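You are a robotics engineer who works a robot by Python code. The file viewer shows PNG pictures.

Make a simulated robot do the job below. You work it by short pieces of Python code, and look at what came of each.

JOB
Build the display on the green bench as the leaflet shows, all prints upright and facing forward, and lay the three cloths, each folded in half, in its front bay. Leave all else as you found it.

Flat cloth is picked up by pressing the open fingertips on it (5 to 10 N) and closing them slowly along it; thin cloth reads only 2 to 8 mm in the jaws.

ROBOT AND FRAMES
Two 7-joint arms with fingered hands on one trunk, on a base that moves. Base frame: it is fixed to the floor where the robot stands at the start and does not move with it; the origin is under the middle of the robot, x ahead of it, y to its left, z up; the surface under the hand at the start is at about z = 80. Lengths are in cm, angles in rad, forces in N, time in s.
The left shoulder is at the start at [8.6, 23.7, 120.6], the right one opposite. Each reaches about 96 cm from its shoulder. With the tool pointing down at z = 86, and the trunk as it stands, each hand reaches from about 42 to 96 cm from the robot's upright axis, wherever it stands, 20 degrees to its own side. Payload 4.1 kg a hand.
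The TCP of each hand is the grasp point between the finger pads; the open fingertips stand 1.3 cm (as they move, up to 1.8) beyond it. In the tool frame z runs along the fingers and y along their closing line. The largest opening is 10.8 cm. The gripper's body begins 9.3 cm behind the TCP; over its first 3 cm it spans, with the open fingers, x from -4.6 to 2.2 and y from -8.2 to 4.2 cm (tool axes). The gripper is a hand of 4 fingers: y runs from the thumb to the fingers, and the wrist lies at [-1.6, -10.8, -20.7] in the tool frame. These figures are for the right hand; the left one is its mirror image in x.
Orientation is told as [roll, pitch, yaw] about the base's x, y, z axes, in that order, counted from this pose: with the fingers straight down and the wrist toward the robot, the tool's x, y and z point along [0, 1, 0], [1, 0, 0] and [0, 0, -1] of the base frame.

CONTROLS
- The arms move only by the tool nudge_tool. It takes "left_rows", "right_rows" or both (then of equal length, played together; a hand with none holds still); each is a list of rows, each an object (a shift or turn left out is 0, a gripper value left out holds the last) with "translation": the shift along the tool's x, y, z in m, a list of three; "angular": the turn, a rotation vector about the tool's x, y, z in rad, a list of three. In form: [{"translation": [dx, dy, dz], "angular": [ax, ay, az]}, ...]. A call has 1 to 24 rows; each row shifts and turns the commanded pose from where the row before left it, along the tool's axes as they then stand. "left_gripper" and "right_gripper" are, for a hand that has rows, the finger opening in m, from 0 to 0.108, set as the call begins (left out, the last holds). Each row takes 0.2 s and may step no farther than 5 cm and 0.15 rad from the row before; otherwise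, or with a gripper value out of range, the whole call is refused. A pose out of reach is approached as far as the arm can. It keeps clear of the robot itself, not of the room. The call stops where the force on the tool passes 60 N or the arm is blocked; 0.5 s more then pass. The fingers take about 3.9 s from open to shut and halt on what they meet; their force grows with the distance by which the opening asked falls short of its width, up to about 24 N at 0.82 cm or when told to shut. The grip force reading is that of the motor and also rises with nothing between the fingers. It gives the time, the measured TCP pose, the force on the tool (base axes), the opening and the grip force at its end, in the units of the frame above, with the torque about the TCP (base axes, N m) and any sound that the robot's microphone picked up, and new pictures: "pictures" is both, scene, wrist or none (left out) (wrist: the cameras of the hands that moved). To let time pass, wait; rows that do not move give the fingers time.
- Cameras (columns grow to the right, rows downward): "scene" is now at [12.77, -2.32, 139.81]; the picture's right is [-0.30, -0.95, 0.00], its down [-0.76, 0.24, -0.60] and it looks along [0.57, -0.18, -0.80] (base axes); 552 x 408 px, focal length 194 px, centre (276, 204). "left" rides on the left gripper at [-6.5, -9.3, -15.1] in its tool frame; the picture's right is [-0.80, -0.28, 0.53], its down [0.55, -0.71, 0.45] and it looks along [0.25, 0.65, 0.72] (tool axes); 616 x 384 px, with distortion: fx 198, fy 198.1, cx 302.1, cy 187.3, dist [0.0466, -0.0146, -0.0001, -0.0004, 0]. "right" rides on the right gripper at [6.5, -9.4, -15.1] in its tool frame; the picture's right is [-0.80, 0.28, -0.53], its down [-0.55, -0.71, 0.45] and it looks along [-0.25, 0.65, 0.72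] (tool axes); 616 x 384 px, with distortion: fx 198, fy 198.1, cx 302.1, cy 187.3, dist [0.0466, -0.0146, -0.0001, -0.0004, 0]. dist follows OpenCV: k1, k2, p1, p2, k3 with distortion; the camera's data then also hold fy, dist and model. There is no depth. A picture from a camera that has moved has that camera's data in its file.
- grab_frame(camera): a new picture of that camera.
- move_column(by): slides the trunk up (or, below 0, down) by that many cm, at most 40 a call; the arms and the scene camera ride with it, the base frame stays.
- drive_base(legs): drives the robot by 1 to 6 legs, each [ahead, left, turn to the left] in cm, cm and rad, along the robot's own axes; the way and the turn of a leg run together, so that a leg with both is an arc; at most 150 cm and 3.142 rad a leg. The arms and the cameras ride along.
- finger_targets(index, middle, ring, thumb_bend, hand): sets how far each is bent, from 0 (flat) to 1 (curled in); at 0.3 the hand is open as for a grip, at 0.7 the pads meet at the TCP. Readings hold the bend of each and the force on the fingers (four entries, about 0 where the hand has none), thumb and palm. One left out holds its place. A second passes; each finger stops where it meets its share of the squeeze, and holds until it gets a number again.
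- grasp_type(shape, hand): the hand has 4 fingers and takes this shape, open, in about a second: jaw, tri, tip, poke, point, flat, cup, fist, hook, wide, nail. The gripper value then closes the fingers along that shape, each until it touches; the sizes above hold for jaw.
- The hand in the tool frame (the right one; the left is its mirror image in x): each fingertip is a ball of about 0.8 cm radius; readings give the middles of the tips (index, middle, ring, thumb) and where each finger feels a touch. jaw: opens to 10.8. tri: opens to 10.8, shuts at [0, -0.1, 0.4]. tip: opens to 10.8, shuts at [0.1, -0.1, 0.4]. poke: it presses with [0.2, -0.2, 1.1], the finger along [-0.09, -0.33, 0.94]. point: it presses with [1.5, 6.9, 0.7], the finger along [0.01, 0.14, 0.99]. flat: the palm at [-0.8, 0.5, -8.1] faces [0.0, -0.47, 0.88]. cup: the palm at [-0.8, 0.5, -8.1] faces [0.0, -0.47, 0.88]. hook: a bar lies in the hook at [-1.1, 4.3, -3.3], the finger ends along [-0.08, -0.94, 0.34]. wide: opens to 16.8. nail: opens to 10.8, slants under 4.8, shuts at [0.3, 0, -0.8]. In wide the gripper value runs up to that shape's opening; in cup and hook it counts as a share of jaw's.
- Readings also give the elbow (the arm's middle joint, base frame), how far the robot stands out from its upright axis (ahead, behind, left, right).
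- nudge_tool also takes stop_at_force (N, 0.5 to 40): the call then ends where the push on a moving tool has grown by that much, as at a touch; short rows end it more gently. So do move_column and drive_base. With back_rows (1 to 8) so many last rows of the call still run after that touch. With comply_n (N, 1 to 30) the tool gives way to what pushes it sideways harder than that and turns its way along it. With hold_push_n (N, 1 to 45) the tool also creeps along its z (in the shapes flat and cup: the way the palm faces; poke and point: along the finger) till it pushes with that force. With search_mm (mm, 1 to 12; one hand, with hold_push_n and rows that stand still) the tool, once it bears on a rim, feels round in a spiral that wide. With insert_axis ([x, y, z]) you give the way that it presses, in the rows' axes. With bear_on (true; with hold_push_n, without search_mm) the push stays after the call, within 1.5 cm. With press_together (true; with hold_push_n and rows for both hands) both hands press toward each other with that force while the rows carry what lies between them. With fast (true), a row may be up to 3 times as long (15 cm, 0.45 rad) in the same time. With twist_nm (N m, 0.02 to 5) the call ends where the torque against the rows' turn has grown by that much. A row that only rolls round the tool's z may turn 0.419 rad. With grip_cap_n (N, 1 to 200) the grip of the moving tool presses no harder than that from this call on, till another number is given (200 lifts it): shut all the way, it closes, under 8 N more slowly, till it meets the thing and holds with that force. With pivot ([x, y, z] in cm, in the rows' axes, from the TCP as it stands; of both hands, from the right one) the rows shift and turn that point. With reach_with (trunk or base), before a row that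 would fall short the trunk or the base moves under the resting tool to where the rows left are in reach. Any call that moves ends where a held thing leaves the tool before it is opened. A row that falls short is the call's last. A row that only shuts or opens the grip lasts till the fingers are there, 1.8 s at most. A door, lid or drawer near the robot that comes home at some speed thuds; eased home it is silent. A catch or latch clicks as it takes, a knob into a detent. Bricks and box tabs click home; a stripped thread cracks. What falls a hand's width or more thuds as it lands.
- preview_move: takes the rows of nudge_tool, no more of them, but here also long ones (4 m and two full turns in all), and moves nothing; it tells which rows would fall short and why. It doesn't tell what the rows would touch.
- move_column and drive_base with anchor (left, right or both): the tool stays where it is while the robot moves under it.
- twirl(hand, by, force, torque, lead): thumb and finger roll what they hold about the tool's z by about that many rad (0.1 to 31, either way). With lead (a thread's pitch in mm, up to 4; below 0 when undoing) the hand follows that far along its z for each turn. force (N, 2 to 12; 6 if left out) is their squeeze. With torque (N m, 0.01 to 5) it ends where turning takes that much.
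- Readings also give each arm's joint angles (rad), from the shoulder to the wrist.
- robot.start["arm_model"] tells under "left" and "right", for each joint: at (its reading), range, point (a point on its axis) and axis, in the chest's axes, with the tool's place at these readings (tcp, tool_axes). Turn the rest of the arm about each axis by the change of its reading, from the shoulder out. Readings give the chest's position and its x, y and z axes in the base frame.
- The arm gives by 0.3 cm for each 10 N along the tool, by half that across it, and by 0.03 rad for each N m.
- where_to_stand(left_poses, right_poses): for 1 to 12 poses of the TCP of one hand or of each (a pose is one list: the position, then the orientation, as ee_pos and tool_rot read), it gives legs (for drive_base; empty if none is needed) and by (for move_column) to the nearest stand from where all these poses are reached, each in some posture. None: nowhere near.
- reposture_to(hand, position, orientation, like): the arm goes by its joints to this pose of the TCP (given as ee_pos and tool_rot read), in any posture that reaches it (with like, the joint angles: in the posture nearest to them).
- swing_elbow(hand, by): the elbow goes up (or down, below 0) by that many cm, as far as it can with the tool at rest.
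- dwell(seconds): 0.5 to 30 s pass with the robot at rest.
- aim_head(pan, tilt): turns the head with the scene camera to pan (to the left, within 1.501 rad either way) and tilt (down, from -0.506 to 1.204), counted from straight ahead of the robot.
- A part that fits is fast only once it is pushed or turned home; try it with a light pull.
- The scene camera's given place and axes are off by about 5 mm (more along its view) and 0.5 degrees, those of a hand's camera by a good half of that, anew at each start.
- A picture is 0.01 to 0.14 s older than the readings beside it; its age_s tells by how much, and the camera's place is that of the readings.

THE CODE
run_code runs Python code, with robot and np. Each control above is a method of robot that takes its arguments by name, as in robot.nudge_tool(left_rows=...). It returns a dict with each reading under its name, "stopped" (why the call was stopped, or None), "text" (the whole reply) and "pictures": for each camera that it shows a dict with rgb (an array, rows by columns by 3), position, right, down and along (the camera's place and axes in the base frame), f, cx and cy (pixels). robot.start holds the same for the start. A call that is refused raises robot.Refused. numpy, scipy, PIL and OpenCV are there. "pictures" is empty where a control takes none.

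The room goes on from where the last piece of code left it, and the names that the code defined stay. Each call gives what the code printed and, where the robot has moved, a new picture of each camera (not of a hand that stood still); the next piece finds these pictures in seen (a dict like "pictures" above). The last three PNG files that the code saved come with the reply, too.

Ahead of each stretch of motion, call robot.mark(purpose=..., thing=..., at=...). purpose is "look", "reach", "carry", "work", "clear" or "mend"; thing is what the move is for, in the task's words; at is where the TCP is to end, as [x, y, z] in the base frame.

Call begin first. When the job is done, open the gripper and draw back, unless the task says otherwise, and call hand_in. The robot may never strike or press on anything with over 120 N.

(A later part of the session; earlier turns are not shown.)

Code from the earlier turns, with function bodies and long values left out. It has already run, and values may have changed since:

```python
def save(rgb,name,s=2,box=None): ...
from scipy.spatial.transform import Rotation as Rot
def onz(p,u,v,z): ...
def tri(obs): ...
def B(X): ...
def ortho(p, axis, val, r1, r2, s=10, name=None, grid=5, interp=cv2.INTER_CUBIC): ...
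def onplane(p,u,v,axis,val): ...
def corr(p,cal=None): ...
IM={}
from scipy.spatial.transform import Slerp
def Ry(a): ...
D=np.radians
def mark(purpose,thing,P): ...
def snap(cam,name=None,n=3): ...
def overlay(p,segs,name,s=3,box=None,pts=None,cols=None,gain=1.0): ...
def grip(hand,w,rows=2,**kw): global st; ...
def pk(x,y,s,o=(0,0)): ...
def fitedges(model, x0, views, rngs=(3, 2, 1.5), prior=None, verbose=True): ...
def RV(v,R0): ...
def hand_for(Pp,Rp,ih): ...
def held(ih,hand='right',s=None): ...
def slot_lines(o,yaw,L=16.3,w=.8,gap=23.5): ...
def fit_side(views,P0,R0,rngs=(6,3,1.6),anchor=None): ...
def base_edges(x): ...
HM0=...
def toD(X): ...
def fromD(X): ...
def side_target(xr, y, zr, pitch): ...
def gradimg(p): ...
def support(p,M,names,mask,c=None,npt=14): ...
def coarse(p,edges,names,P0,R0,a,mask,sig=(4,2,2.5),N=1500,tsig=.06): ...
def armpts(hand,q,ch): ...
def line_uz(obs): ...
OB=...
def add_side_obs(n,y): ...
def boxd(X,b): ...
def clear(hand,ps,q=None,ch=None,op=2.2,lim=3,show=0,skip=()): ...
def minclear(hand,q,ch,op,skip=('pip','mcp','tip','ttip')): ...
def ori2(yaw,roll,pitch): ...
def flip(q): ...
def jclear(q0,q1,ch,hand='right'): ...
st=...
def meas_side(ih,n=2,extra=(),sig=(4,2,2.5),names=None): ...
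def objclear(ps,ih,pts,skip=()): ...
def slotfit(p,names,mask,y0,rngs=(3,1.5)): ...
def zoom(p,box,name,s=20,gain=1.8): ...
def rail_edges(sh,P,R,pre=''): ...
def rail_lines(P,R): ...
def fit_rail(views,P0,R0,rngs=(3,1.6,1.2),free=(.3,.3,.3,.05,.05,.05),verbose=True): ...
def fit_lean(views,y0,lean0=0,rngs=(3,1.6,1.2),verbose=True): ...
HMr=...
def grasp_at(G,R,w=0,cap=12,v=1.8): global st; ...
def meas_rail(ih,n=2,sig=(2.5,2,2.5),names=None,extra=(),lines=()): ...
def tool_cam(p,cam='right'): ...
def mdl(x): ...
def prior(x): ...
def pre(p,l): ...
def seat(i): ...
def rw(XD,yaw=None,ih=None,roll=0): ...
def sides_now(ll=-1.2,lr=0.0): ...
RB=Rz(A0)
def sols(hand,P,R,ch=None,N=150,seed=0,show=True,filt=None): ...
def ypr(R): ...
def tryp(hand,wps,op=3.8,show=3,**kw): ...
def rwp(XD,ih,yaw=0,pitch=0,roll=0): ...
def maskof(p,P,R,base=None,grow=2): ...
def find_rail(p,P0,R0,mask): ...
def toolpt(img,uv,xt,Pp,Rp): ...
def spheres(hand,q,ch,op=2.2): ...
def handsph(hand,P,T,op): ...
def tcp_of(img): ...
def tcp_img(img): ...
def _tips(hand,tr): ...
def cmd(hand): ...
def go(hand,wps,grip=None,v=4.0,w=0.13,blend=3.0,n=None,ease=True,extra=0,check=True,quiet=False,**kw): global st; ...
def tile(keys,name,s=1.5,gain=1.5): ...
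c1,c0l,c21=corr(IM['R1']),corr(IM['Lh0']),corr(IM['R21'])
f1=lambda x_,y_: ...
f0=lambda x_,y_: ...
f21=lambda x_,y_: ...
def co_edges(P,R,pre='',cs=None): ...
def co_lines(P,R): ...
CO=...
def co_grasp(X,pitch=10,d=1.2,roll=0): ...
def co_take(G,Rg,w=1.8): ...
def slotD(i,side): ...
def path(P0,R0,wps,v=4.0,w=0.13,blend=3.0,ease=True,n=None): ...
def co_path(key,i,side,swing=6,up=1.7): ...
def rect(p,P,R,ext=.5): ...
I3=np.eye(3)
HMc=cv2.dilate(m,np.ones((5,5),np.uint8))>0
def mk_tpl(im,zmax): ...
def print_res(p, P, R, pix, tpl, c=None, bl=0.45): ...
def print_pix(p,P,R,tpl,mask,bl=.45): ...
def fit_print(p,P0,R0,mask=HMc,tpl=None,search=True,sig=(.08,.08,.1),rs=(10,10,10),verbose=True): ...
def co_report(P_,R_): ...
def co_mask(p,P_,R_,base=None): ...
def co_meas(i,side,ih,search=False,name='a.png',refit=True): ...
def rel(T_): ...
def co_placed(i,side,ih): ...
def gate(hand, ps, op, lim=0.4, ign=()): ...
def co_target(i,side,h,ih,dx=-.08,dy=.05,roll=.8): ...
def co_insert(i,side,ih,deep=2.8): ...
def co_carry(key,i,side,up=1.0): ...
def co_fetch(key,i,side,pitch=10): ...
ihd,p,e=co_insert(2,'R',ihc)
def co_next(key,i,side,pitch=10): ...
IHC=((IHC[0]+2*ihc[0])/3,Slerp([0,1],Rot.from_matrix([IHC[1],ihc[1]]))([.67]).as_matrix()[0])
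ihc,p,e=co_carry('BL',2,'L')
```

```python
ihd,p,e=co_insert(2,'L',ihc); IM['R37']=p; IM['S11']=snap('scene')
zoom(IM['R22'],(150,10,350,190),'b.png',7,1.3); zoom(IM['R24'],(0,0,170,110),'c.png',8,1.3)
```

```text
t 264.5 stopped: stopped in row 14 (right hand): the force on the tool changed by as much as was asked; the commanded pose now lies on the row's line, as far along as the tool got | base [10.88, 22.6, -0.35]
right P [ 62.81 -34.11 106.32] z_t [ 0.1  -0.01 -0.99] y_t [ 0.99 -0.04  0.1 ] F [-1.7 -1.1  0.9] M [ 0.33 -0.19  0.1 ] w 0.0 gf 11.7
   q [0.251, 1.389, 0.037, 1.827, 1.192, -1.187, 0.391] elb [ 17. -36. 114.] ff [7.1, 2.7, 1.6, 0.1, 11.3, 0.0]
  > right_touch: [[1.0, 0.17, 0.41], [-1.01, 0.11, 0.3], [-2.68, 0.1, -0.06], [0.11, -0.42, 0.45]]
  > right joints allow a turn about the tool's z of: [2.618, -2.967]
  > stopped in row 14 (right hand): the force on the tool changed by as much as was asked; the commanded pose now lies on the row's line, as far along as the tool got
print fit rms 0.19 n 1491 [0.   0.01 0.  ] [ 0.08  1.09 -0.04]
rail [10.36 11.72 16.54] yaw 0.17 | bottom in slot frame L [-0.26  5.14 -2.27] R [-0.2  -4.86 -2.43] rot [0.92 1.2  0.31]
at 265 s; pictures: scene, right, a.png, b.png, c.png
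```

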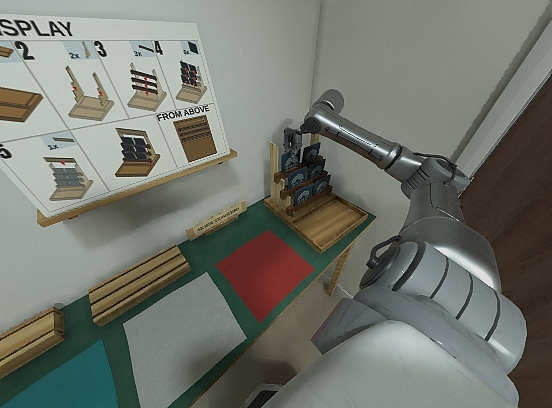

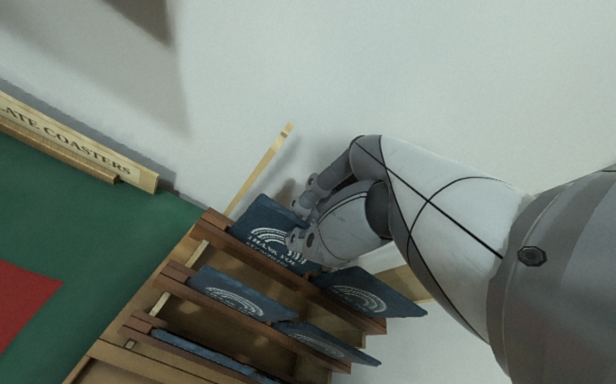

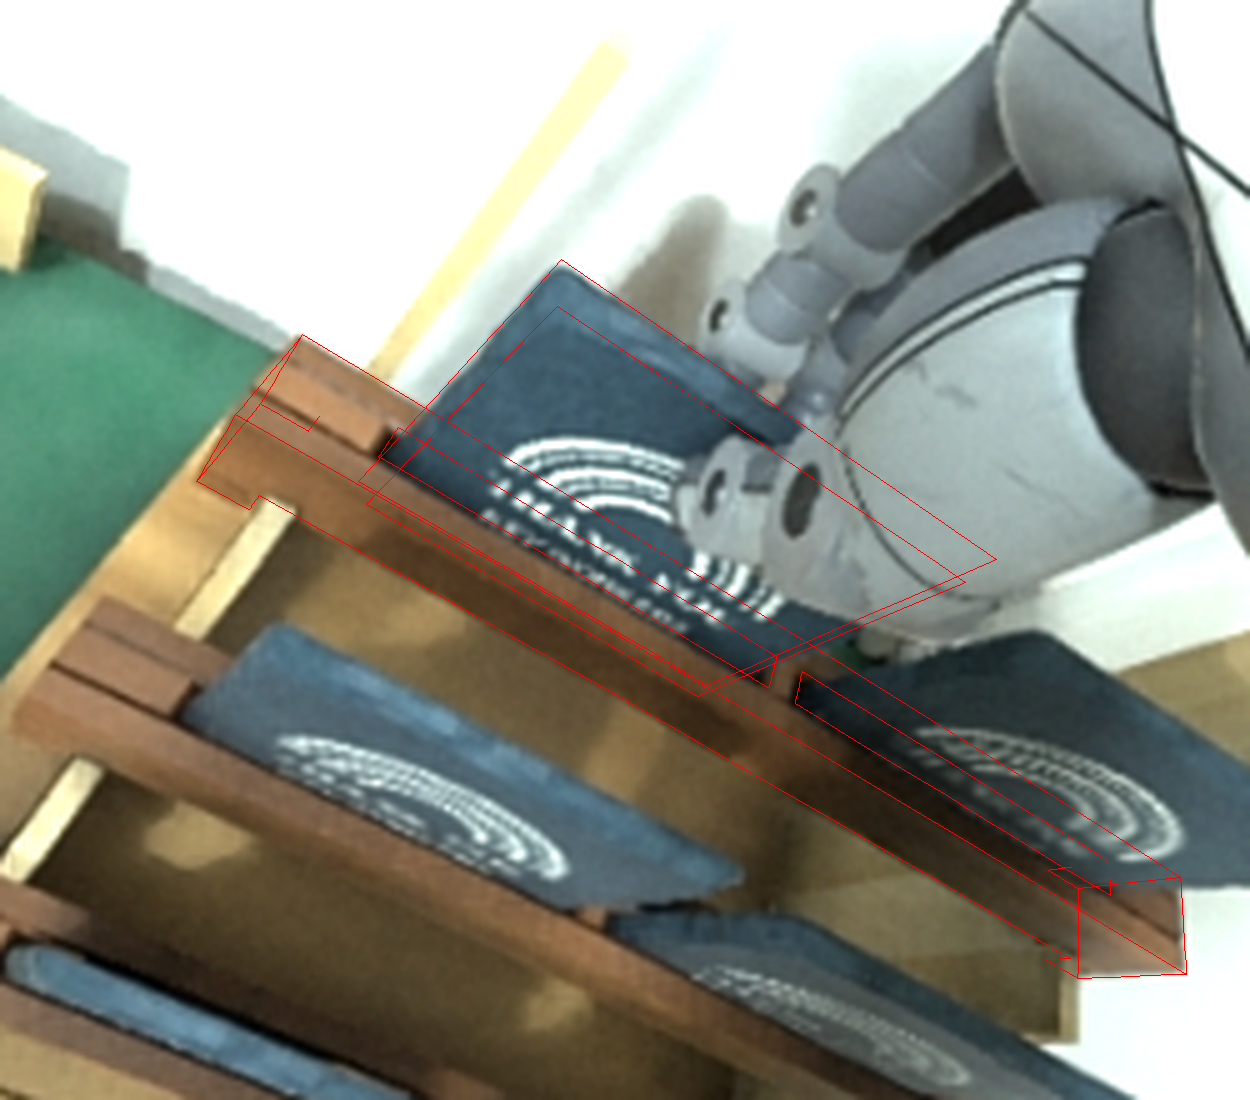

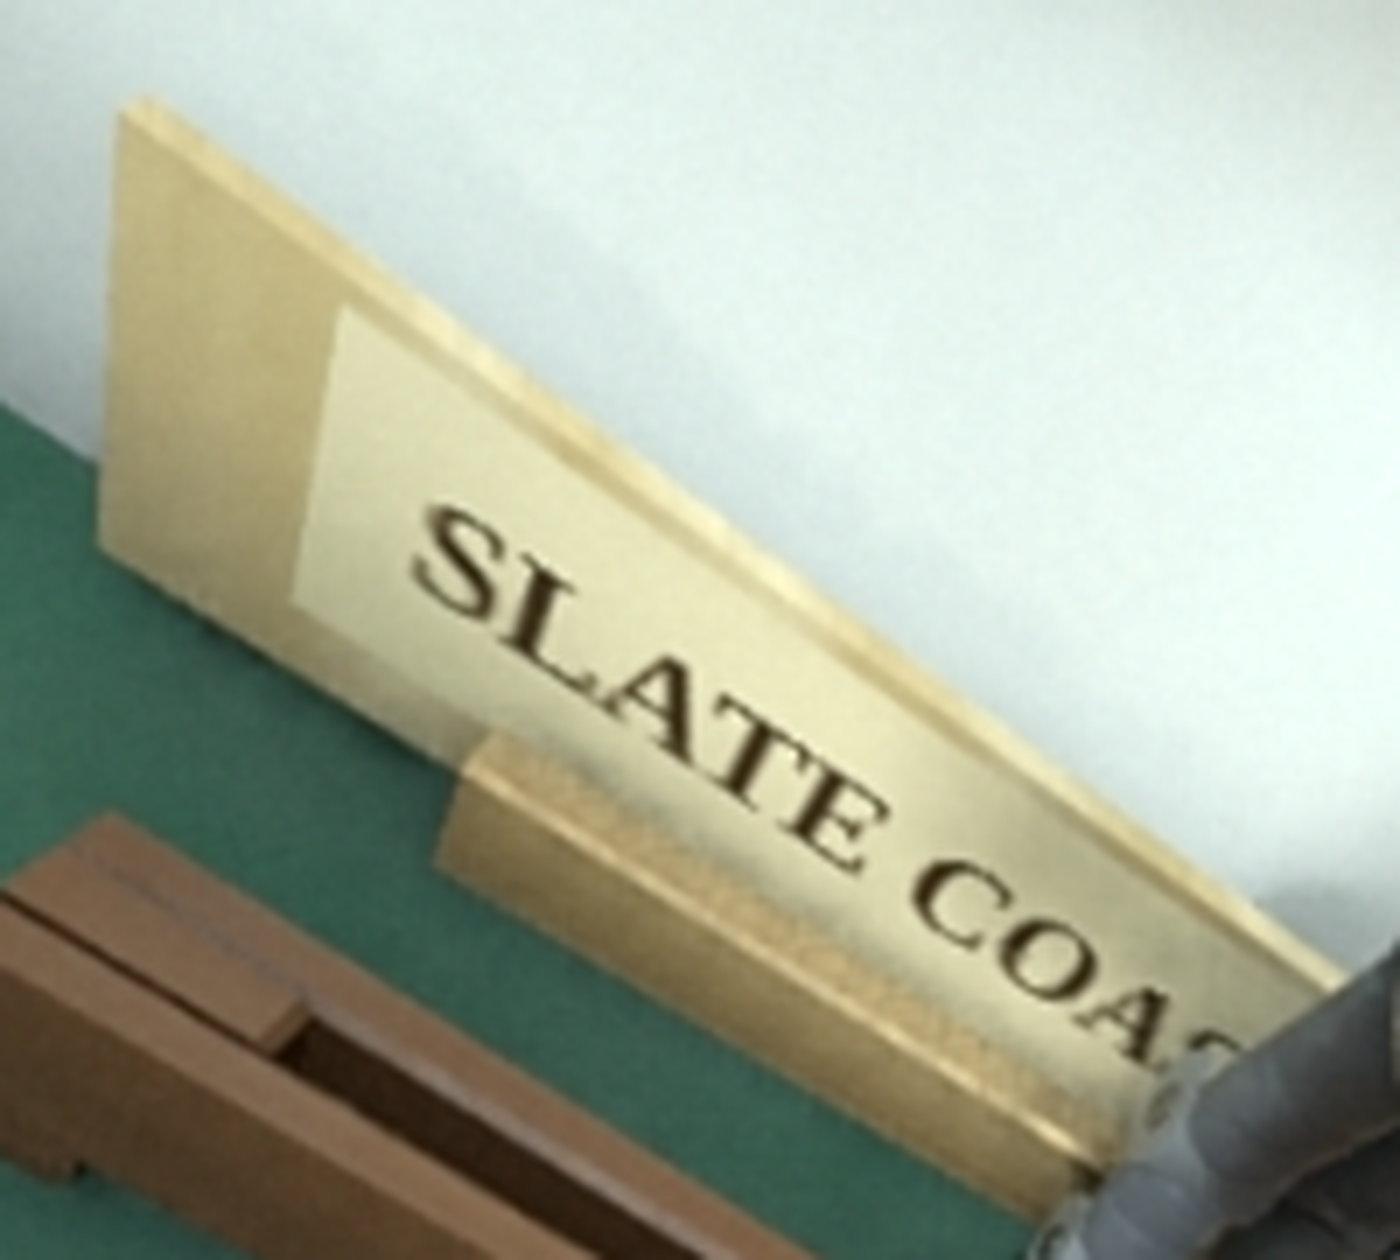

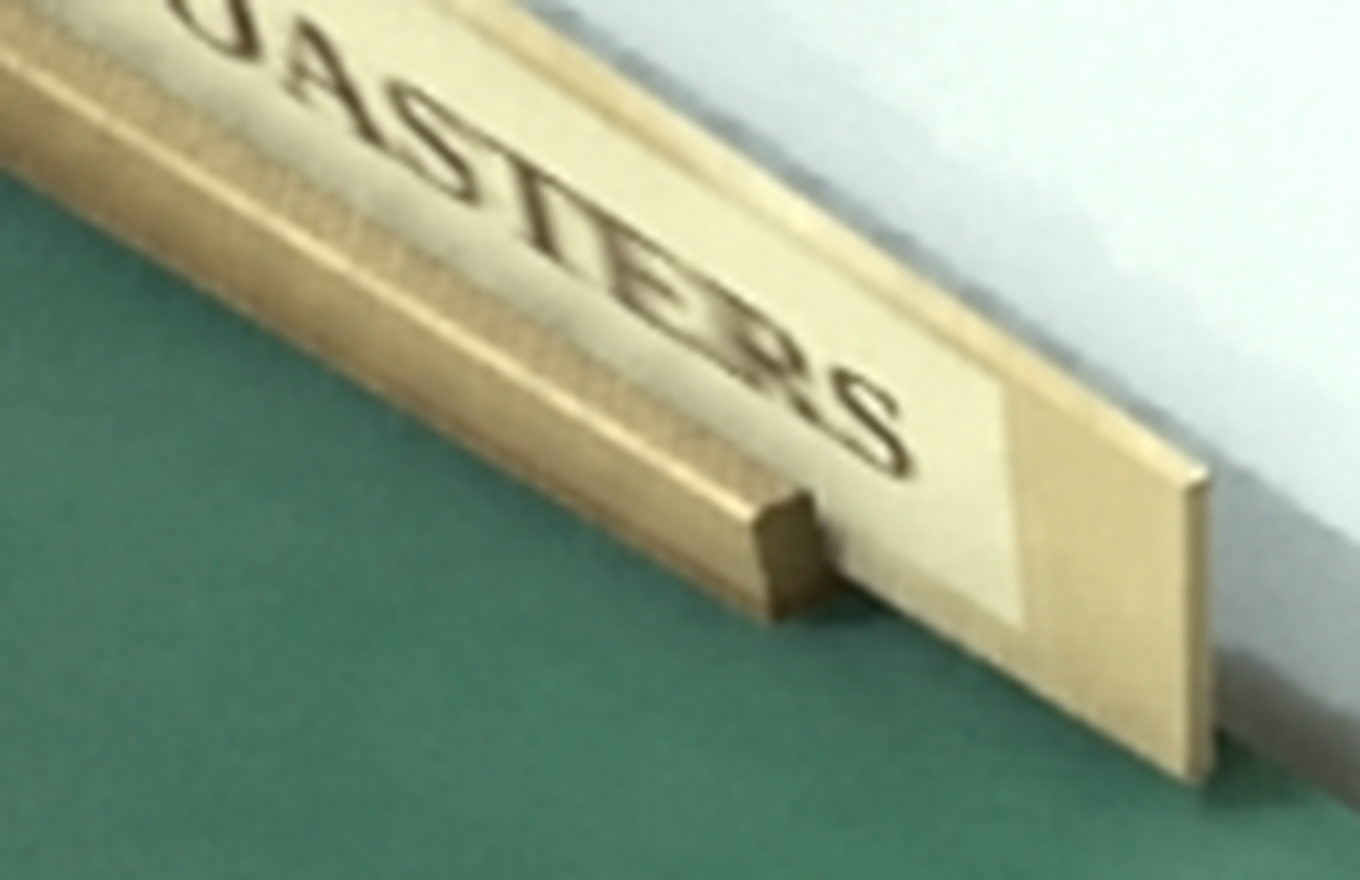

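```python
co_placed(2,'L',ihd)
c22,c24=corr(IM['R22']),corr(IM['R24'])
print('L top',tri([(c22,*pk(120,115,7,(150,10))),(c21,*pk(660/3*3,350,3)),])[0]@RB, 'L bot',B(onz(c22,*pk(98,548,7,(150,10)),80.5)))
print('R bot',B(onz(c24,*pk(1188,785,8),80.5)),'R top',onplane(c24,*pk(1186,490,8),'u',71.2))
print('holder',B(onz(c24,*pk(775,625,8),80)),B(onz(c22,*pk(435,865,7,(150,10)),80)))
def sg_edges(sh,P,R,pre=''):
    L,h,t,ll,l0,l1=sh; f=lambda x,y,z:P+R@np.array([x,y,z]); a=L/2; M={}
    for s,n in ((-1,'f'),(1,'b')):
        M['top'+n]=(f(s*t/2,-a,0),f(s*t/2,a,0)); M['bot'+n]=(f(s*t/2,-a,-h),f(s*t/2,a,-h))
        for u_,m in ((1,'L'),(-1,'R')):
            M['v'+n+m]=(f(s*t/2,u_*a,0),f(s*t/2,u_*a,-h)); M['bot'+n+m]=(f(s*t/2,u_*8.6,-h),f(s*t/2,u_*a,-h)); M['top'+n+m]=(f(s*t/2,0,0),f(s*t/2,u_*a,0))
    for u_,m in ((1,'L'),(-1,'R')):
        M['lab'+m]=(f(-t/2,u_*ll/2,-l0),f(-t/2,u_*ll/2,-l1)); M['end'+m]=(f(-t/2,u_*a,0),f(t/2,u_*a,0)); M['labb'+m]=(f(-t/2,u_*8.4,-l1),f(-t/2,u_*ll/2,-l1))
    M['labt']=(f(-t/2,-ll/2,-l0),f(-t/2,ll/2,-l0)); M['labb']=(f(-t/2,-ll/2,-l1),f(-t/2,ll/2,-l1))
    return {pre+k:v for k,v in M.items()}
def sg_lines(P,R):
    M=sg_edges(SG,P,R); return [np.array(M[k]) for k in 'topf topb botf vfL vfR vbL vbR labL labR labt labb endL endR'.split()]
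```

```text
L top [72.5  10.42 86.62] L bot [72.71 10.66 80.5 ]
R bot [ 72.7  -16.36  80.5 ] R top [ 71.2  -17.38  87.84]
holder [ 71.39 -10.9   80.  ] [71.34  5.   80.  ]
at 265 s; pictures: none, as the robot has not moved
```

```python
SG=[27.0,6.0,.5,21,.5,5.5]
def mdl_s(x): return sg_edges(x[6:],x[:3],RV([0,x[3],x[4]],I3))
print(onplane(c22,*pk(343,303,7,(150,10)),'u',72.7),onplane(c22,*pk(292,598,7,(150,10)),'u',72.7),onplane(c24,*pk(1002,380,8),'u',72.7),onplane(c24,*pk(1025,630,8),'u',72.7),onplane(c24,*pk(1186,490,8),'u',72.7))
x0=np.r_[72.93,-2.9,86.5,0,0,0,SG]
Lft=['topb','topf','vfL','botfL','labL','labt']; Rgt=['topb','topf','vfR','vbR','botfR','labR','labt']
views=[(IM['R22'],Lft,HMr,.3),(IM['R21'],Lft,HMr,.3)]+[(IM[k],Rgt,None,.3) for k in ('R18','R19','R23','R24','R34','R36','R37')]+[(IM['R1'],['topb','vfL','botfL'],HM0,.4),(IM['Lh0'],['vfL','vbL','botfL'],None,.4)]
xs_,sd=fitedges(mdl_s,x0,views,(3,1.6,1.2),prior=lambda x:[x[5],(x[11]-5.5)/.2,(x[8]-.5)/.2,x[3]/.03])
print(np.round(xs_,3),sd.round(2)); SG=list(xs_[6:]); PSG=xs_[:3]; RSG=RV([0,xs_[3],xs_[4]],I3)
overlay(IM['R22'],sg_lines(PSG,RSG),'a.png',6,(150,10,350,190),gain=1.2); overlay(p,sg_lines(PSG,RSG),'b.png',6,(0,70,180,210),gain=1.2)
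```

```text
[72.7   8.11 86.14] [72.7   8.13 81.73] [ 72.7  -13.83  86.19] [ 72.7  -13.83  81.71] [ 72.7  -16.37  86.43]
r:topb(67) -0.1 r:topf(69) +0.1 r:vfL(21) +0.1 r:botfL(19) -0.1 r:labL(14) -0.2 r:labt(54) -0.4 r:topb(33) -0.1 r:topf(33) +0.1 r:vfL(11) +0.0 r:botfL(13) +0.0 r:labL(8) -0.1 r:labt(19) +0.0 r:topb(16) +0.1 r:topf(28) +0.0 r:vfR(11) -0.0 r:vbR(2) +0.1 r:botfR(11) -0.0 r:labR(9) +0.0 r:labt(26) +0.1 r:topb(9) +0.0 r:topf(13) +0.1 r:vfR(14) -0.1 r:vbR(7) -0.0 r:botfR(13) -0.0 r:labR(11) -0.2 r:labt(10) -0.1 r:topb(47) -0.0 r:topf(49) +0.1 r:vfR(10) +0.0 r:vbR(2) +0.0 r:botfR(13) -0.0 r:labR(8) -0.3 r:labt(33) +0.3 r:topb(43) -0.0 r:topf(54) +0.1 r:vfR(12) +0.2 r:vbR(4) -0.1 r:botfR(15) -0.0 r:labR(10) -0.1 r:labt(24) +0.2 r:topb(40) +0.0 r:topf(38) -0.0 r:vfR(10) +0.3 r:vbR(3) +0.1 r:botfR(12) +0.0 r:labR(8) -0.0 r:labt(26) +0.2 r:topb(56) -0.2 r:topf(48) -0.3 r:vfR(2) +0.5 r:vbR(5) -0.3 r:botfR(10) +0.1 r:labR(3) +0.3 r:labt(47) +0.2 r:topb(58) +0.0 r:topf(48) -0.0 r:vfR(6) +0.3 r:vbR(4) -1.3 r:botfR(10) -0.2 r:labR(4) +0.2 r:labt(45) +0.4 r:topb(18) -0.3 r:vfL(5) -0.2 r:botfL(7) -0.1 l:vfL(1) +0.4 l:vbL(8) +0.5 l:botfL(10) -0.1
[72.82 -2.93 86.59  0.    0.   -0.   26.98  5.88  0.56 21.97  0.36  5.48] [0.01 0.01 0.01 0.   0.   1.   0.01 0.02 0.01 0.01 0.01 0.2 ]
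at 265 s; pictures: a.png, b.png
```

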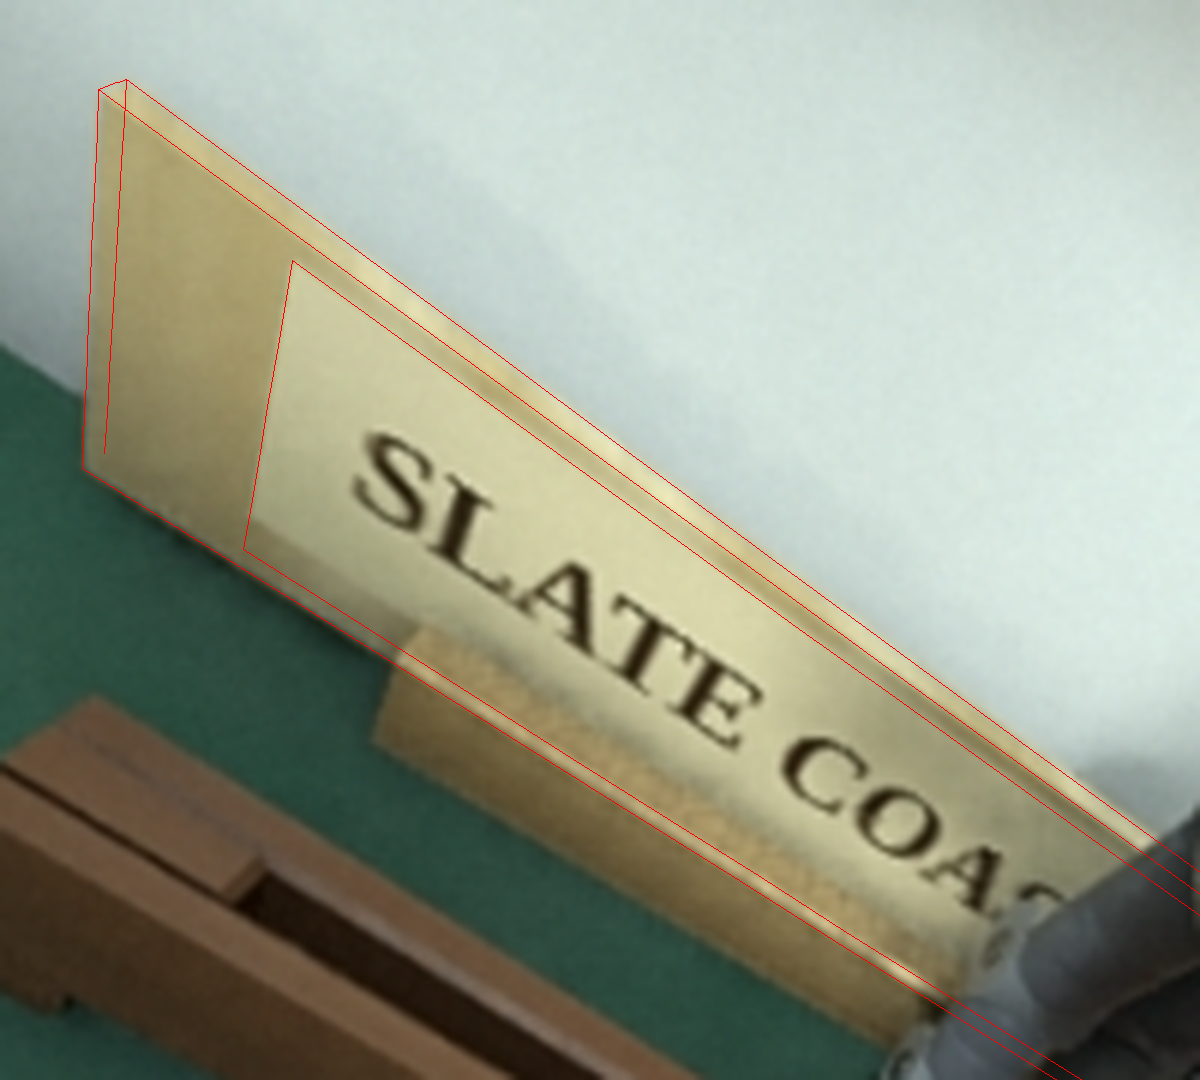

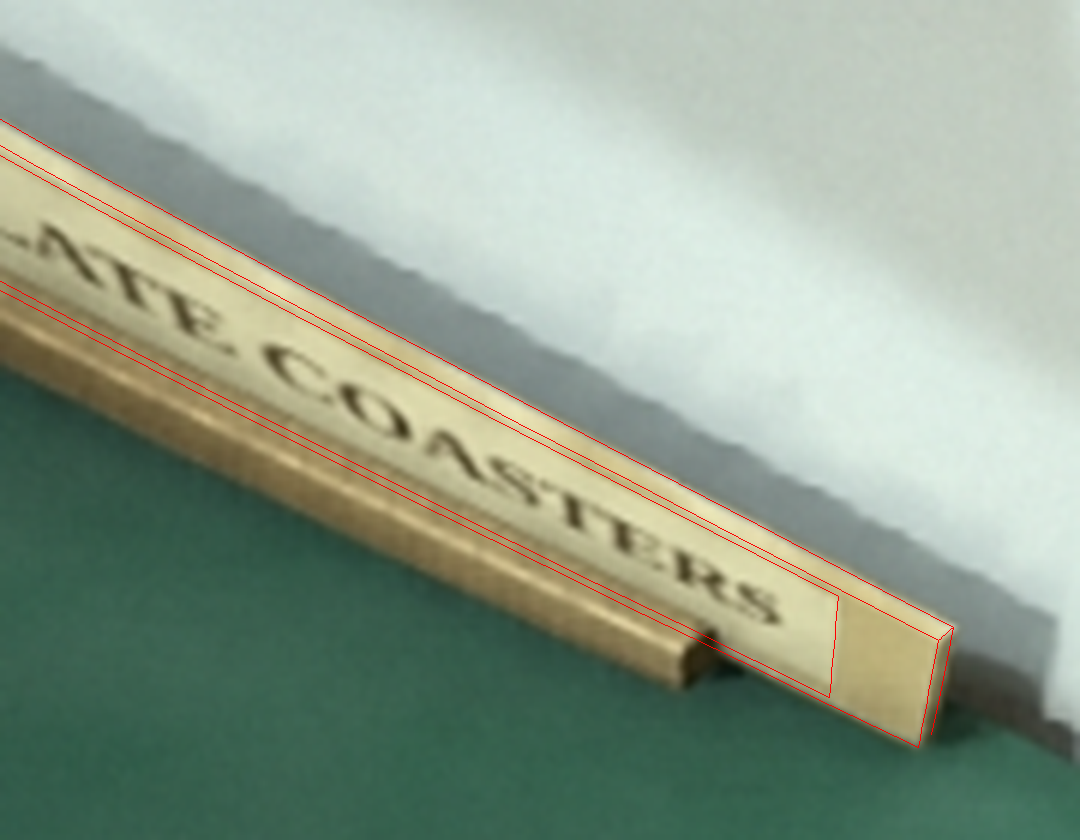

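```python
SG[5]=4.75
OB['sign']=((72.53,-16.4,80.6),(73.11,10.6,86.6)); OB['holder']=((71.35,-10.9,80),(74.3,5,82.5))
keys=['R18','R23','R24','R30','R34','R36','R37','R21','R22','R1','R32','S11']
for k in keys: print(k,B(IM[k]['position']).round(0),end='; ')
for uw,nm in ((76.4,'a.png'),):
    ims=[np.asarray(ortho(corr(IM[k]),'u',uw,(78,96),(-28,20),s=9,grid=5)) for k in keys]
    im=np.vstack([np.hstack(ims[i:i+3]) for i in range(0,12,3)]).astype(float); save(np.clip((im-60)*1.7,0,255),nm,1.3)
```

```text
R18 [ 44. -33. 105.]; R23 [ 48. -32. 111.]; R24 [ 50. -32. 108.]; R30 [ 51. -34. 118.]; R34 [ 44. -37. 113.]; R36 [ 53. -27. 124.]; R37 [ 52. -27. 120.]; R21 [ 56.   6. 103.]; R22 [56.  1. 98.]; R1 [ 44.   8. 119.]; R32 [ 50.  28. 106.]; S11 [ 14.  19. 142.];
at 265 s; pictures: a.png
```

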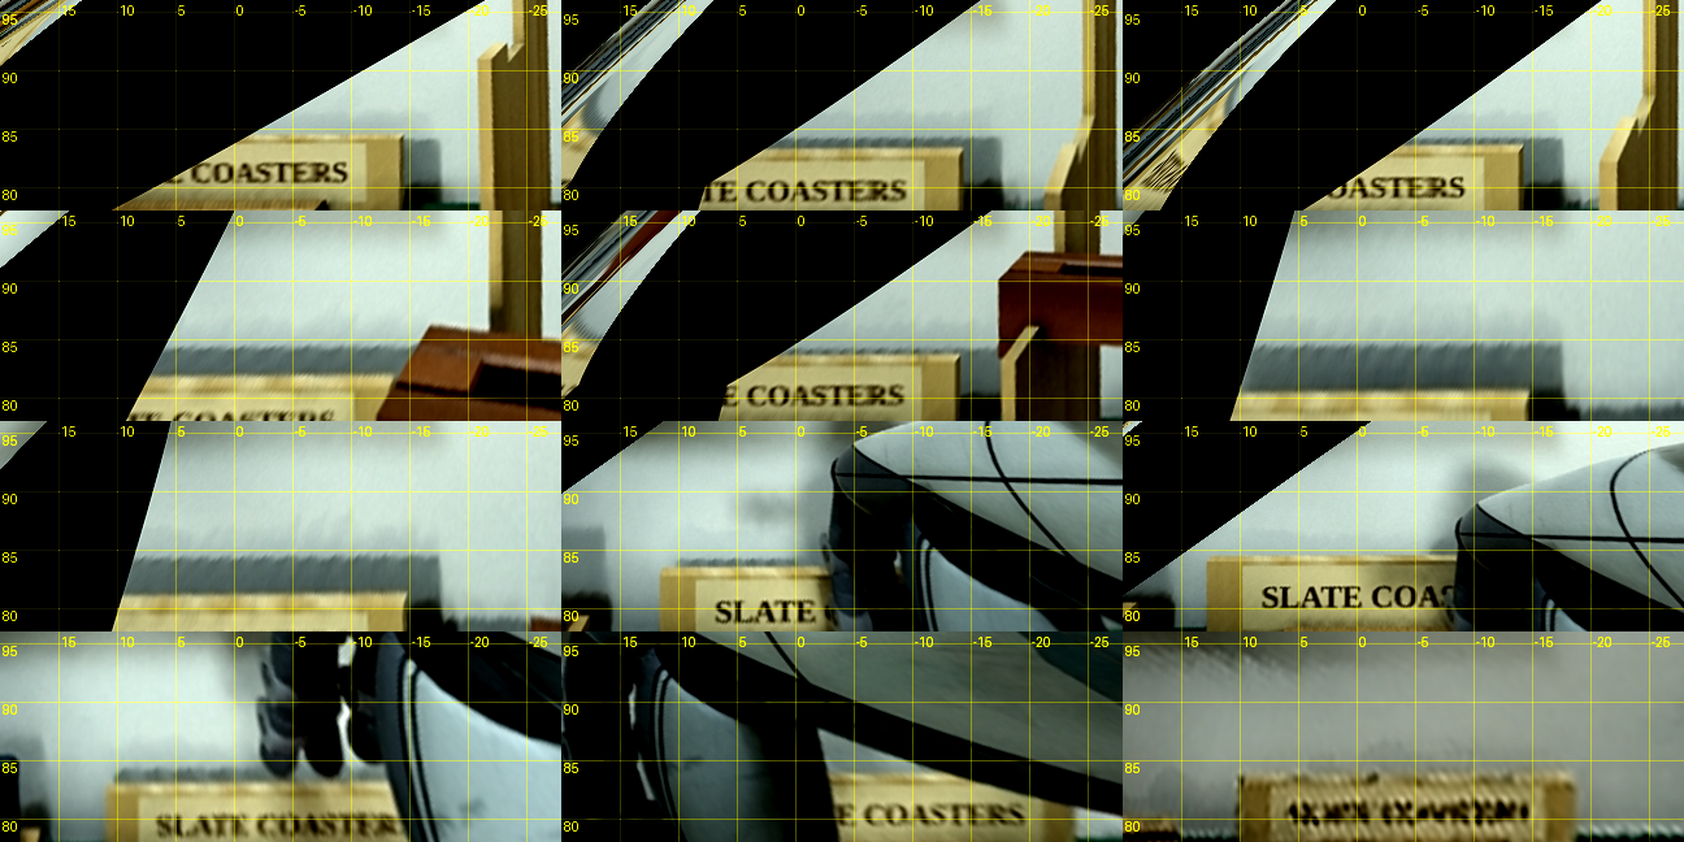

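```python
def mdl_w(x): return {'t':(np.array([x[0],-17,x[1]]),np.array([x[0],-9,x[1]])),'t2':(np.array([x[0],3,x[1]]),np.array([x[0],9,x[1]])),'r':(np.array([x[0],x[2],81.5]),np.array([x[0],x[2],x[1]-.3]))}
vw=[(IM[k],['t','r'],None,.3) for k in ('R18','R19','R23','R24','R30','R35','R36','R37')]+[(IM[k],['t2'],None,.3) for k in ('R21','R1','R36','R37')]
print(fitedges(mdl_w,[77.1,83.55,-17.3],vw,(2,1.5,1.3)))
OB['wall']=((77.0,-200,0),(99,200,250))
for pt,w_ in ((14,1.5),(17,1.5),(20,1.6)):
    Rg=ori2(0,0,pt); G=PSG+[-.12,0,-1.6]-Rg@[-.15,-.1,.35]; print(pt,G); clear('right',[(G,Rg)],q=[.7,1.03,-.95,2.1,.53,-1.33,1.27],op=w_,lim=2)
```

```text
r:t(18) -0.1 r:r(3) -0.1 r:t(12) +0.4 r:r(4) -0.0 r:t(22) -0.1 r:r(3) +0.0 r:t(25) -0.1 r:r(3) -0.3 r:t(18) -0.2 r:t(21) -0.0 r:r(2) +0.6 r:t(16) -0.4 r:r(2) +0.1 r:t(17) -0.1 r:r(2) -0.2 r:t2(15) -0.0 r:t2(8) -0.0 r:t2(15) +0.1 r:t2(14) +0.3
(array([ 76.71,  83.9 , -17.51]), array([0.02, 0.03, 0.02]))
14 [72.71 -2.78 85.36]
rows 1 ikerr 0.0 [(('pip', 'wall'), (-0.1, 0)), (('tip', 'sign'), (0.3, 0)), (('mid', 'wall'), (0.4, 0)), (('ttip', 'sign'), (0.5, 0)), (('dip', 'wall'), (0.8, 0)), (('prox', 'wall'), (1.2, 0)), (('ttip', 'holder'), (1.4, 0)), (('dip', 'sign'), (1.4, 0)), (('tIP', 'sign'), (1.7, 0)), (('tip', 'wall'), (1.9, 0))]
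17 [72.69 -2.78 85.36]
rows 1 ikerr 0.0 [(('pip', 'wall'), (0.1, 0)), (('tip', 'sign'), (0.2, 0)), (('ttip', 'sign'), (0.5, 0)), (('mid', 'wall'), (0.6, 0)), (('dip', 'wall'), (0.8, 0)), (('ttip', 'holder'), (1.3, 0)), (('dip', 'sign'), (1.3, 0)), (('prox', 'wall'), (1.5, 0)), (('tIP', 'sign'), (1.8, 0)), (('mid', 'sign'), (1.9, 0))]
20 [72.68 -2.78 85.36]
rows 1 ikerr 0.0 [(('tip', 'sign'), (0.2, 0)), (('pip', 'wall'), (0.3, 0)), (('ttip', 'sign'), (0.5, 0)), (('mid', 'wall'), (0.7, 0)), (('dip', 'wall'), (0.9, 0)), (('ttip', 'holder'), (1.2, 0)), (('dip', 'sign'), (1.2, 0)), (('tIP', 'sign'), (1.8, 0)), (('prox', 'wall'), (1.8, 0)), (('mid', 'sign'), (1.9, 0))]
at 265 s; pictures: none, as the robot has not moved
```

```python
OB['wall']=((76.6,-200,0),(99,200,250))
RgS=ori2(0,0,24); GS=np.array([72.46,PSG[1]+.15,85.05])
clear('right',[(GS,RgS)],q=[.7,1.03,-.95,2.1,.53,-1.33,1.27],op=1.8,lim=2,show=1)
P,R=cmd('right'); XD=toD(P)
wps=[(P+[0,0,3.6],R),(fromD([3.0,24,XD[2]+3.5]),ori2(-2,0,7)),(np.array([59,-10,99]),ori2(0,0,16)),(GS+[-.8,0,3.8],RgS)]
vs=[2.5,4.2,4.6,4.2]; gate('right',path(P,R,wps,v=vs),1.8,.8,ign=('c2L',))
mark('clear','coaster',P); grip('right',1.8,rows=1)
mark('reach','sign',GS); go('right',wps,v=vs)
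p=snap('right','R38')
def fit_sign(views,P0,R0,free=(.1,.1,.1,.05,.05,.05),rngs=(2.5,1.5,1.2),verbose=True):
    x,sd=fitedges(lambda x:sg_edges(SG,P0+x[:3],RV(x[3:],R0)),np.zeros(6),views,rngs,prior=lambda x:x/np.array(free),verbose=verbose)
    if verbose: print('d',x[:3],np.degrees(x[3:]),'sd',sd[:3],np.degrees(sd[3:]))
    return P0+x[:3],RV(x[3:],R0)
Ps_,Rs_=fit_sign([(p,['topb','topf','vfL','vfR','botfL','botfR','labL','labR'],HMc|HMr,.3)],PSG,RSG,free=(.3,.3,.02,.002,.01,.02))
overlay(p,sg_lines(Ps_,Rs_),'a.png',4,(90,80,490,384),gain=1.2)
```

```text
0 [72.5 -2.8 85. ] [ 0.53  0.92 -0.91  1.83 -0.05 -0.91  1.33] elb [ 28. -26. 100.] err 0.0
rows 1 ikerr 0.0 [(('tip', 'sign'), (0.1, 0)), (('pip', 'wall'), (0.4, 0)), (('mid', 'wall'), (0.6, 0)), (('ttip', 'sign'), (0.7, 0)), (('ttip', 'holder'), (0.8, 0)), (('dip', 'wall'), (0.8, 0)), (('dip', 'sign'), (0.9, 0)), (('mid', 'sign'), (1.6, 0)), (('tip', 'wall'), (1.7, 0))]
least clearance (1.17, 'pip', 'wall', 14) rows 15
t 266.5 stopped: None | base [10.88, 22.6, -0.35]
right P [ 62.79 -34.01 106.3 ] z_t [ 0.1  -0.01 -0.99] y_t [ 0.99 -0.04  0.1 ] F [-1.6  0.3 -0.3] M [ 0.12 -0.4  -0.05] w 1.59 gf 0.1
   q [0.25, 1.389, 0.037, 1.833, 1.19, -1.187, 0.394] elb [ 17. -36. 114.] ff [0.0, 0.0, 0.0, 0.1, 0.0, 0.0]
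  > left_mean force: [-0.52, 1.41, 0.24]
  > right_mean force: [-1.53, -0.15, 0.8]
  > right joints allow a turn about the tool's z of: [2.618, -2.967]
   tips [[0.95, 1.67, 0.49], [-0.98, 1.63, 0.35], [-2.74, 1.72, -0.03], [-0.14, -1.83, 0.25]]
t 270.7 stopped: None | base [10.88, 22.6, -0.35]
right P [71.66 -2.81 88.81] z_t [ 0.41 -0.   -0.91] y_t [0.91 0.   0.41] F [-1.9 -0.2 -0.1] M [ 0.17 -0.   -0.04] w 1.59 gf 0.2
   q [0.384, 0.726, -0.557, 1.941, 0.042, -1.052, 0.923] elb [ 26. -22.  94.] ff [0.0, 0.0, 0.1, 0.0, 0.1, 0.1]
  > right joints allow a turn about the tool's z of: [3.491, -1.222]
r:topb(59) -0.1 r:topf(58) +0.1 r:vfL(17) +0.1 r:vfR(13) -0.1 r:botfL(19) -0.0 r:botfR(10) +0.1 r:labL(12) -0.1 r:labR(10) +0.2
d [-0.04 -0.01  0.01] [-0.12 -0.26  0.07] sd [0.02 0.02 0.01] [0.1  0.15 0.09]
at 271 s; pictures: scene, right, a.png
```

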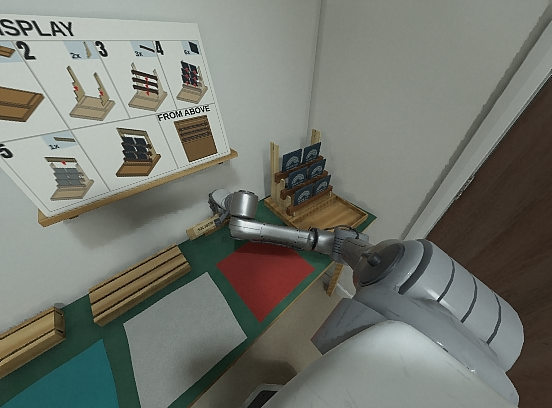

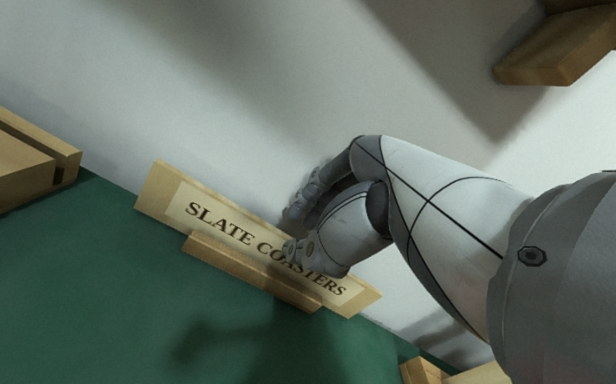

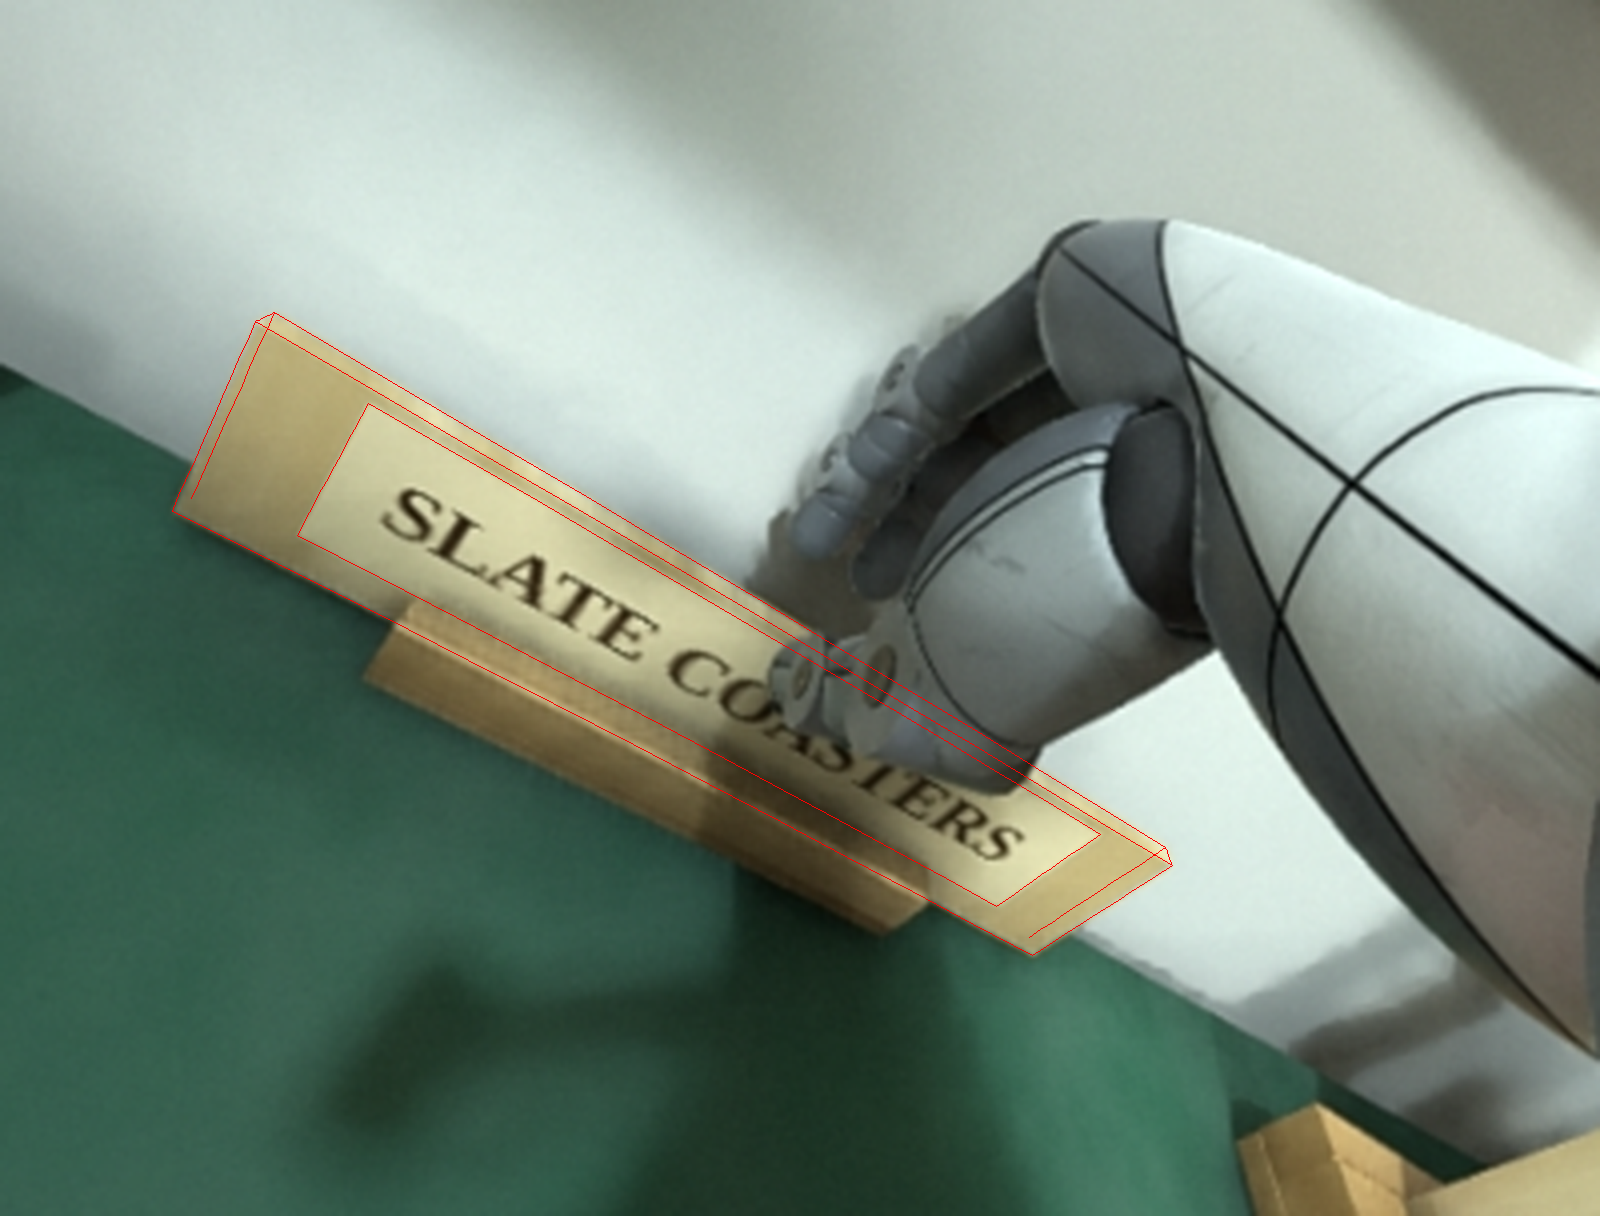

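```python
wps=[(GS+[0,0,2.6],RgS),(GS,RgS)]
P,R=cmd('right'); clear('right',path(P,R,wps,v=.5),op=1.8,lim=4)
go('right',wps,v=.5,blend=.3,stop_at_force=5)
assert not st['stopped'] and max(st['right_finger forces'])<2
grip('right',0,rows=2,grip_cap_n=5)
p=snap('right','R39')
Ps_,Rs_=fit_sign([(p,['topb','topf','vfL','vfR','botfL','botfR','labL','labR'],HMc,.3)],PSG+[-.3,0,0],Ry(-D(4)),free=(.3,.1,.1,.01,.1,.03),rngs=(4,2,1.3))
hold=np.array([[71.37,5,80],[71.37,-10.9,80]])
overlay(p,sg_lines(Ps_,Rs_)+[hold],'a.png',4,(90,80,490,384),gain=1.2)
```

```text
rows 11 ikerr 0.0 [(('tip', 'sign'), (0.1, 10)), (('pip', 'wall'), (0.4, 10)), (('mid', 'wall'), (0.6, 8)), (('ttip', 'sign'), (0.7, 8)), (('dip', 'wall'), (0.8, 10)), (('ttip', 'holder'), (0.8, 10)), (('dip', 'sign'), (0.9, 10)), (('mid', 'sign'), (1.6, 10)), (('tip', 'wall'), (1.7, 10)), (('prox', 'wall'), (2.1, 10))]
t 273.4 stopped: None | base [10.88, 22.6, -0.35]
right P [72.43 -2.86 85.01] z_t [ 0.41 -0.   -0.91] y_t [0.91 0.   0.41] F [-0.8  1.6 -0.9] M [-0.02 -0.15 -0.27] w 1.59 gf 0.0
   q [0.356, 0.679, -0.567, 1.843, -0.016, -0.96, 0.925] elb [ 25. -21.  92.] ff [0.1, 0.0, 0.0, 0.0, 0.0, 0.0]
  > right joints allow a turn about the tool's z of: [3.491, -1.047]
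t 275.3 stopped: None | base [10.88, 22.6, -0.35]
right P [72.46 -2.83 85.  ] z_t [ 0.41 -0.   -0.91] y_t [0.91 0.   0.41] F [ 1.   0.4 -1.1] M [ 0.07 -0.05 -0.26] w 0.22 gf 5.0
   q [0.358, 0.679, -0.567, 1.845, -0.014, -0.962, 0.925] elb [ 25. -21.  92.] ff [3.6, 1.4, 0.9, 0.1, 4.4, 0.1]
  > left_mean force: [-0.09, 2.13, 0.62]
  > right_mean force: [0.34, 0.83, -0.56]
  > right_touch: [[0.86, 0.3, 0.26], [-1.05, 0.34, 0.19], [-2.7, 0.51, -0.24], [0.1, -0.4, 0.54]]
  > right joints allow a turn about the tool's z of: [3.491, -1.047]
   tips [[0.9, 0.81, 0.59], [-1.03, 0.89, 0.35], [-2.72, 1.11, -0.05], [0.12, -1.04, 0.32]]
r:topb(66) -0.1 r:topf(71) +0.1 r:vfL(20) +0.1 r:vfR(16) -0.2 r:botfL(21) -0.0 r:botfR(11) +0.1 r:labL(14) -0.1 r:labR(12) +0.2
d [-0.13  0.01  0.04] [-0.14 -0.04  0.09] sd [0.02 0.02 0.01] [0.08 0.15 0.09]
at 275 s; pictures: scene, right, a.png
```

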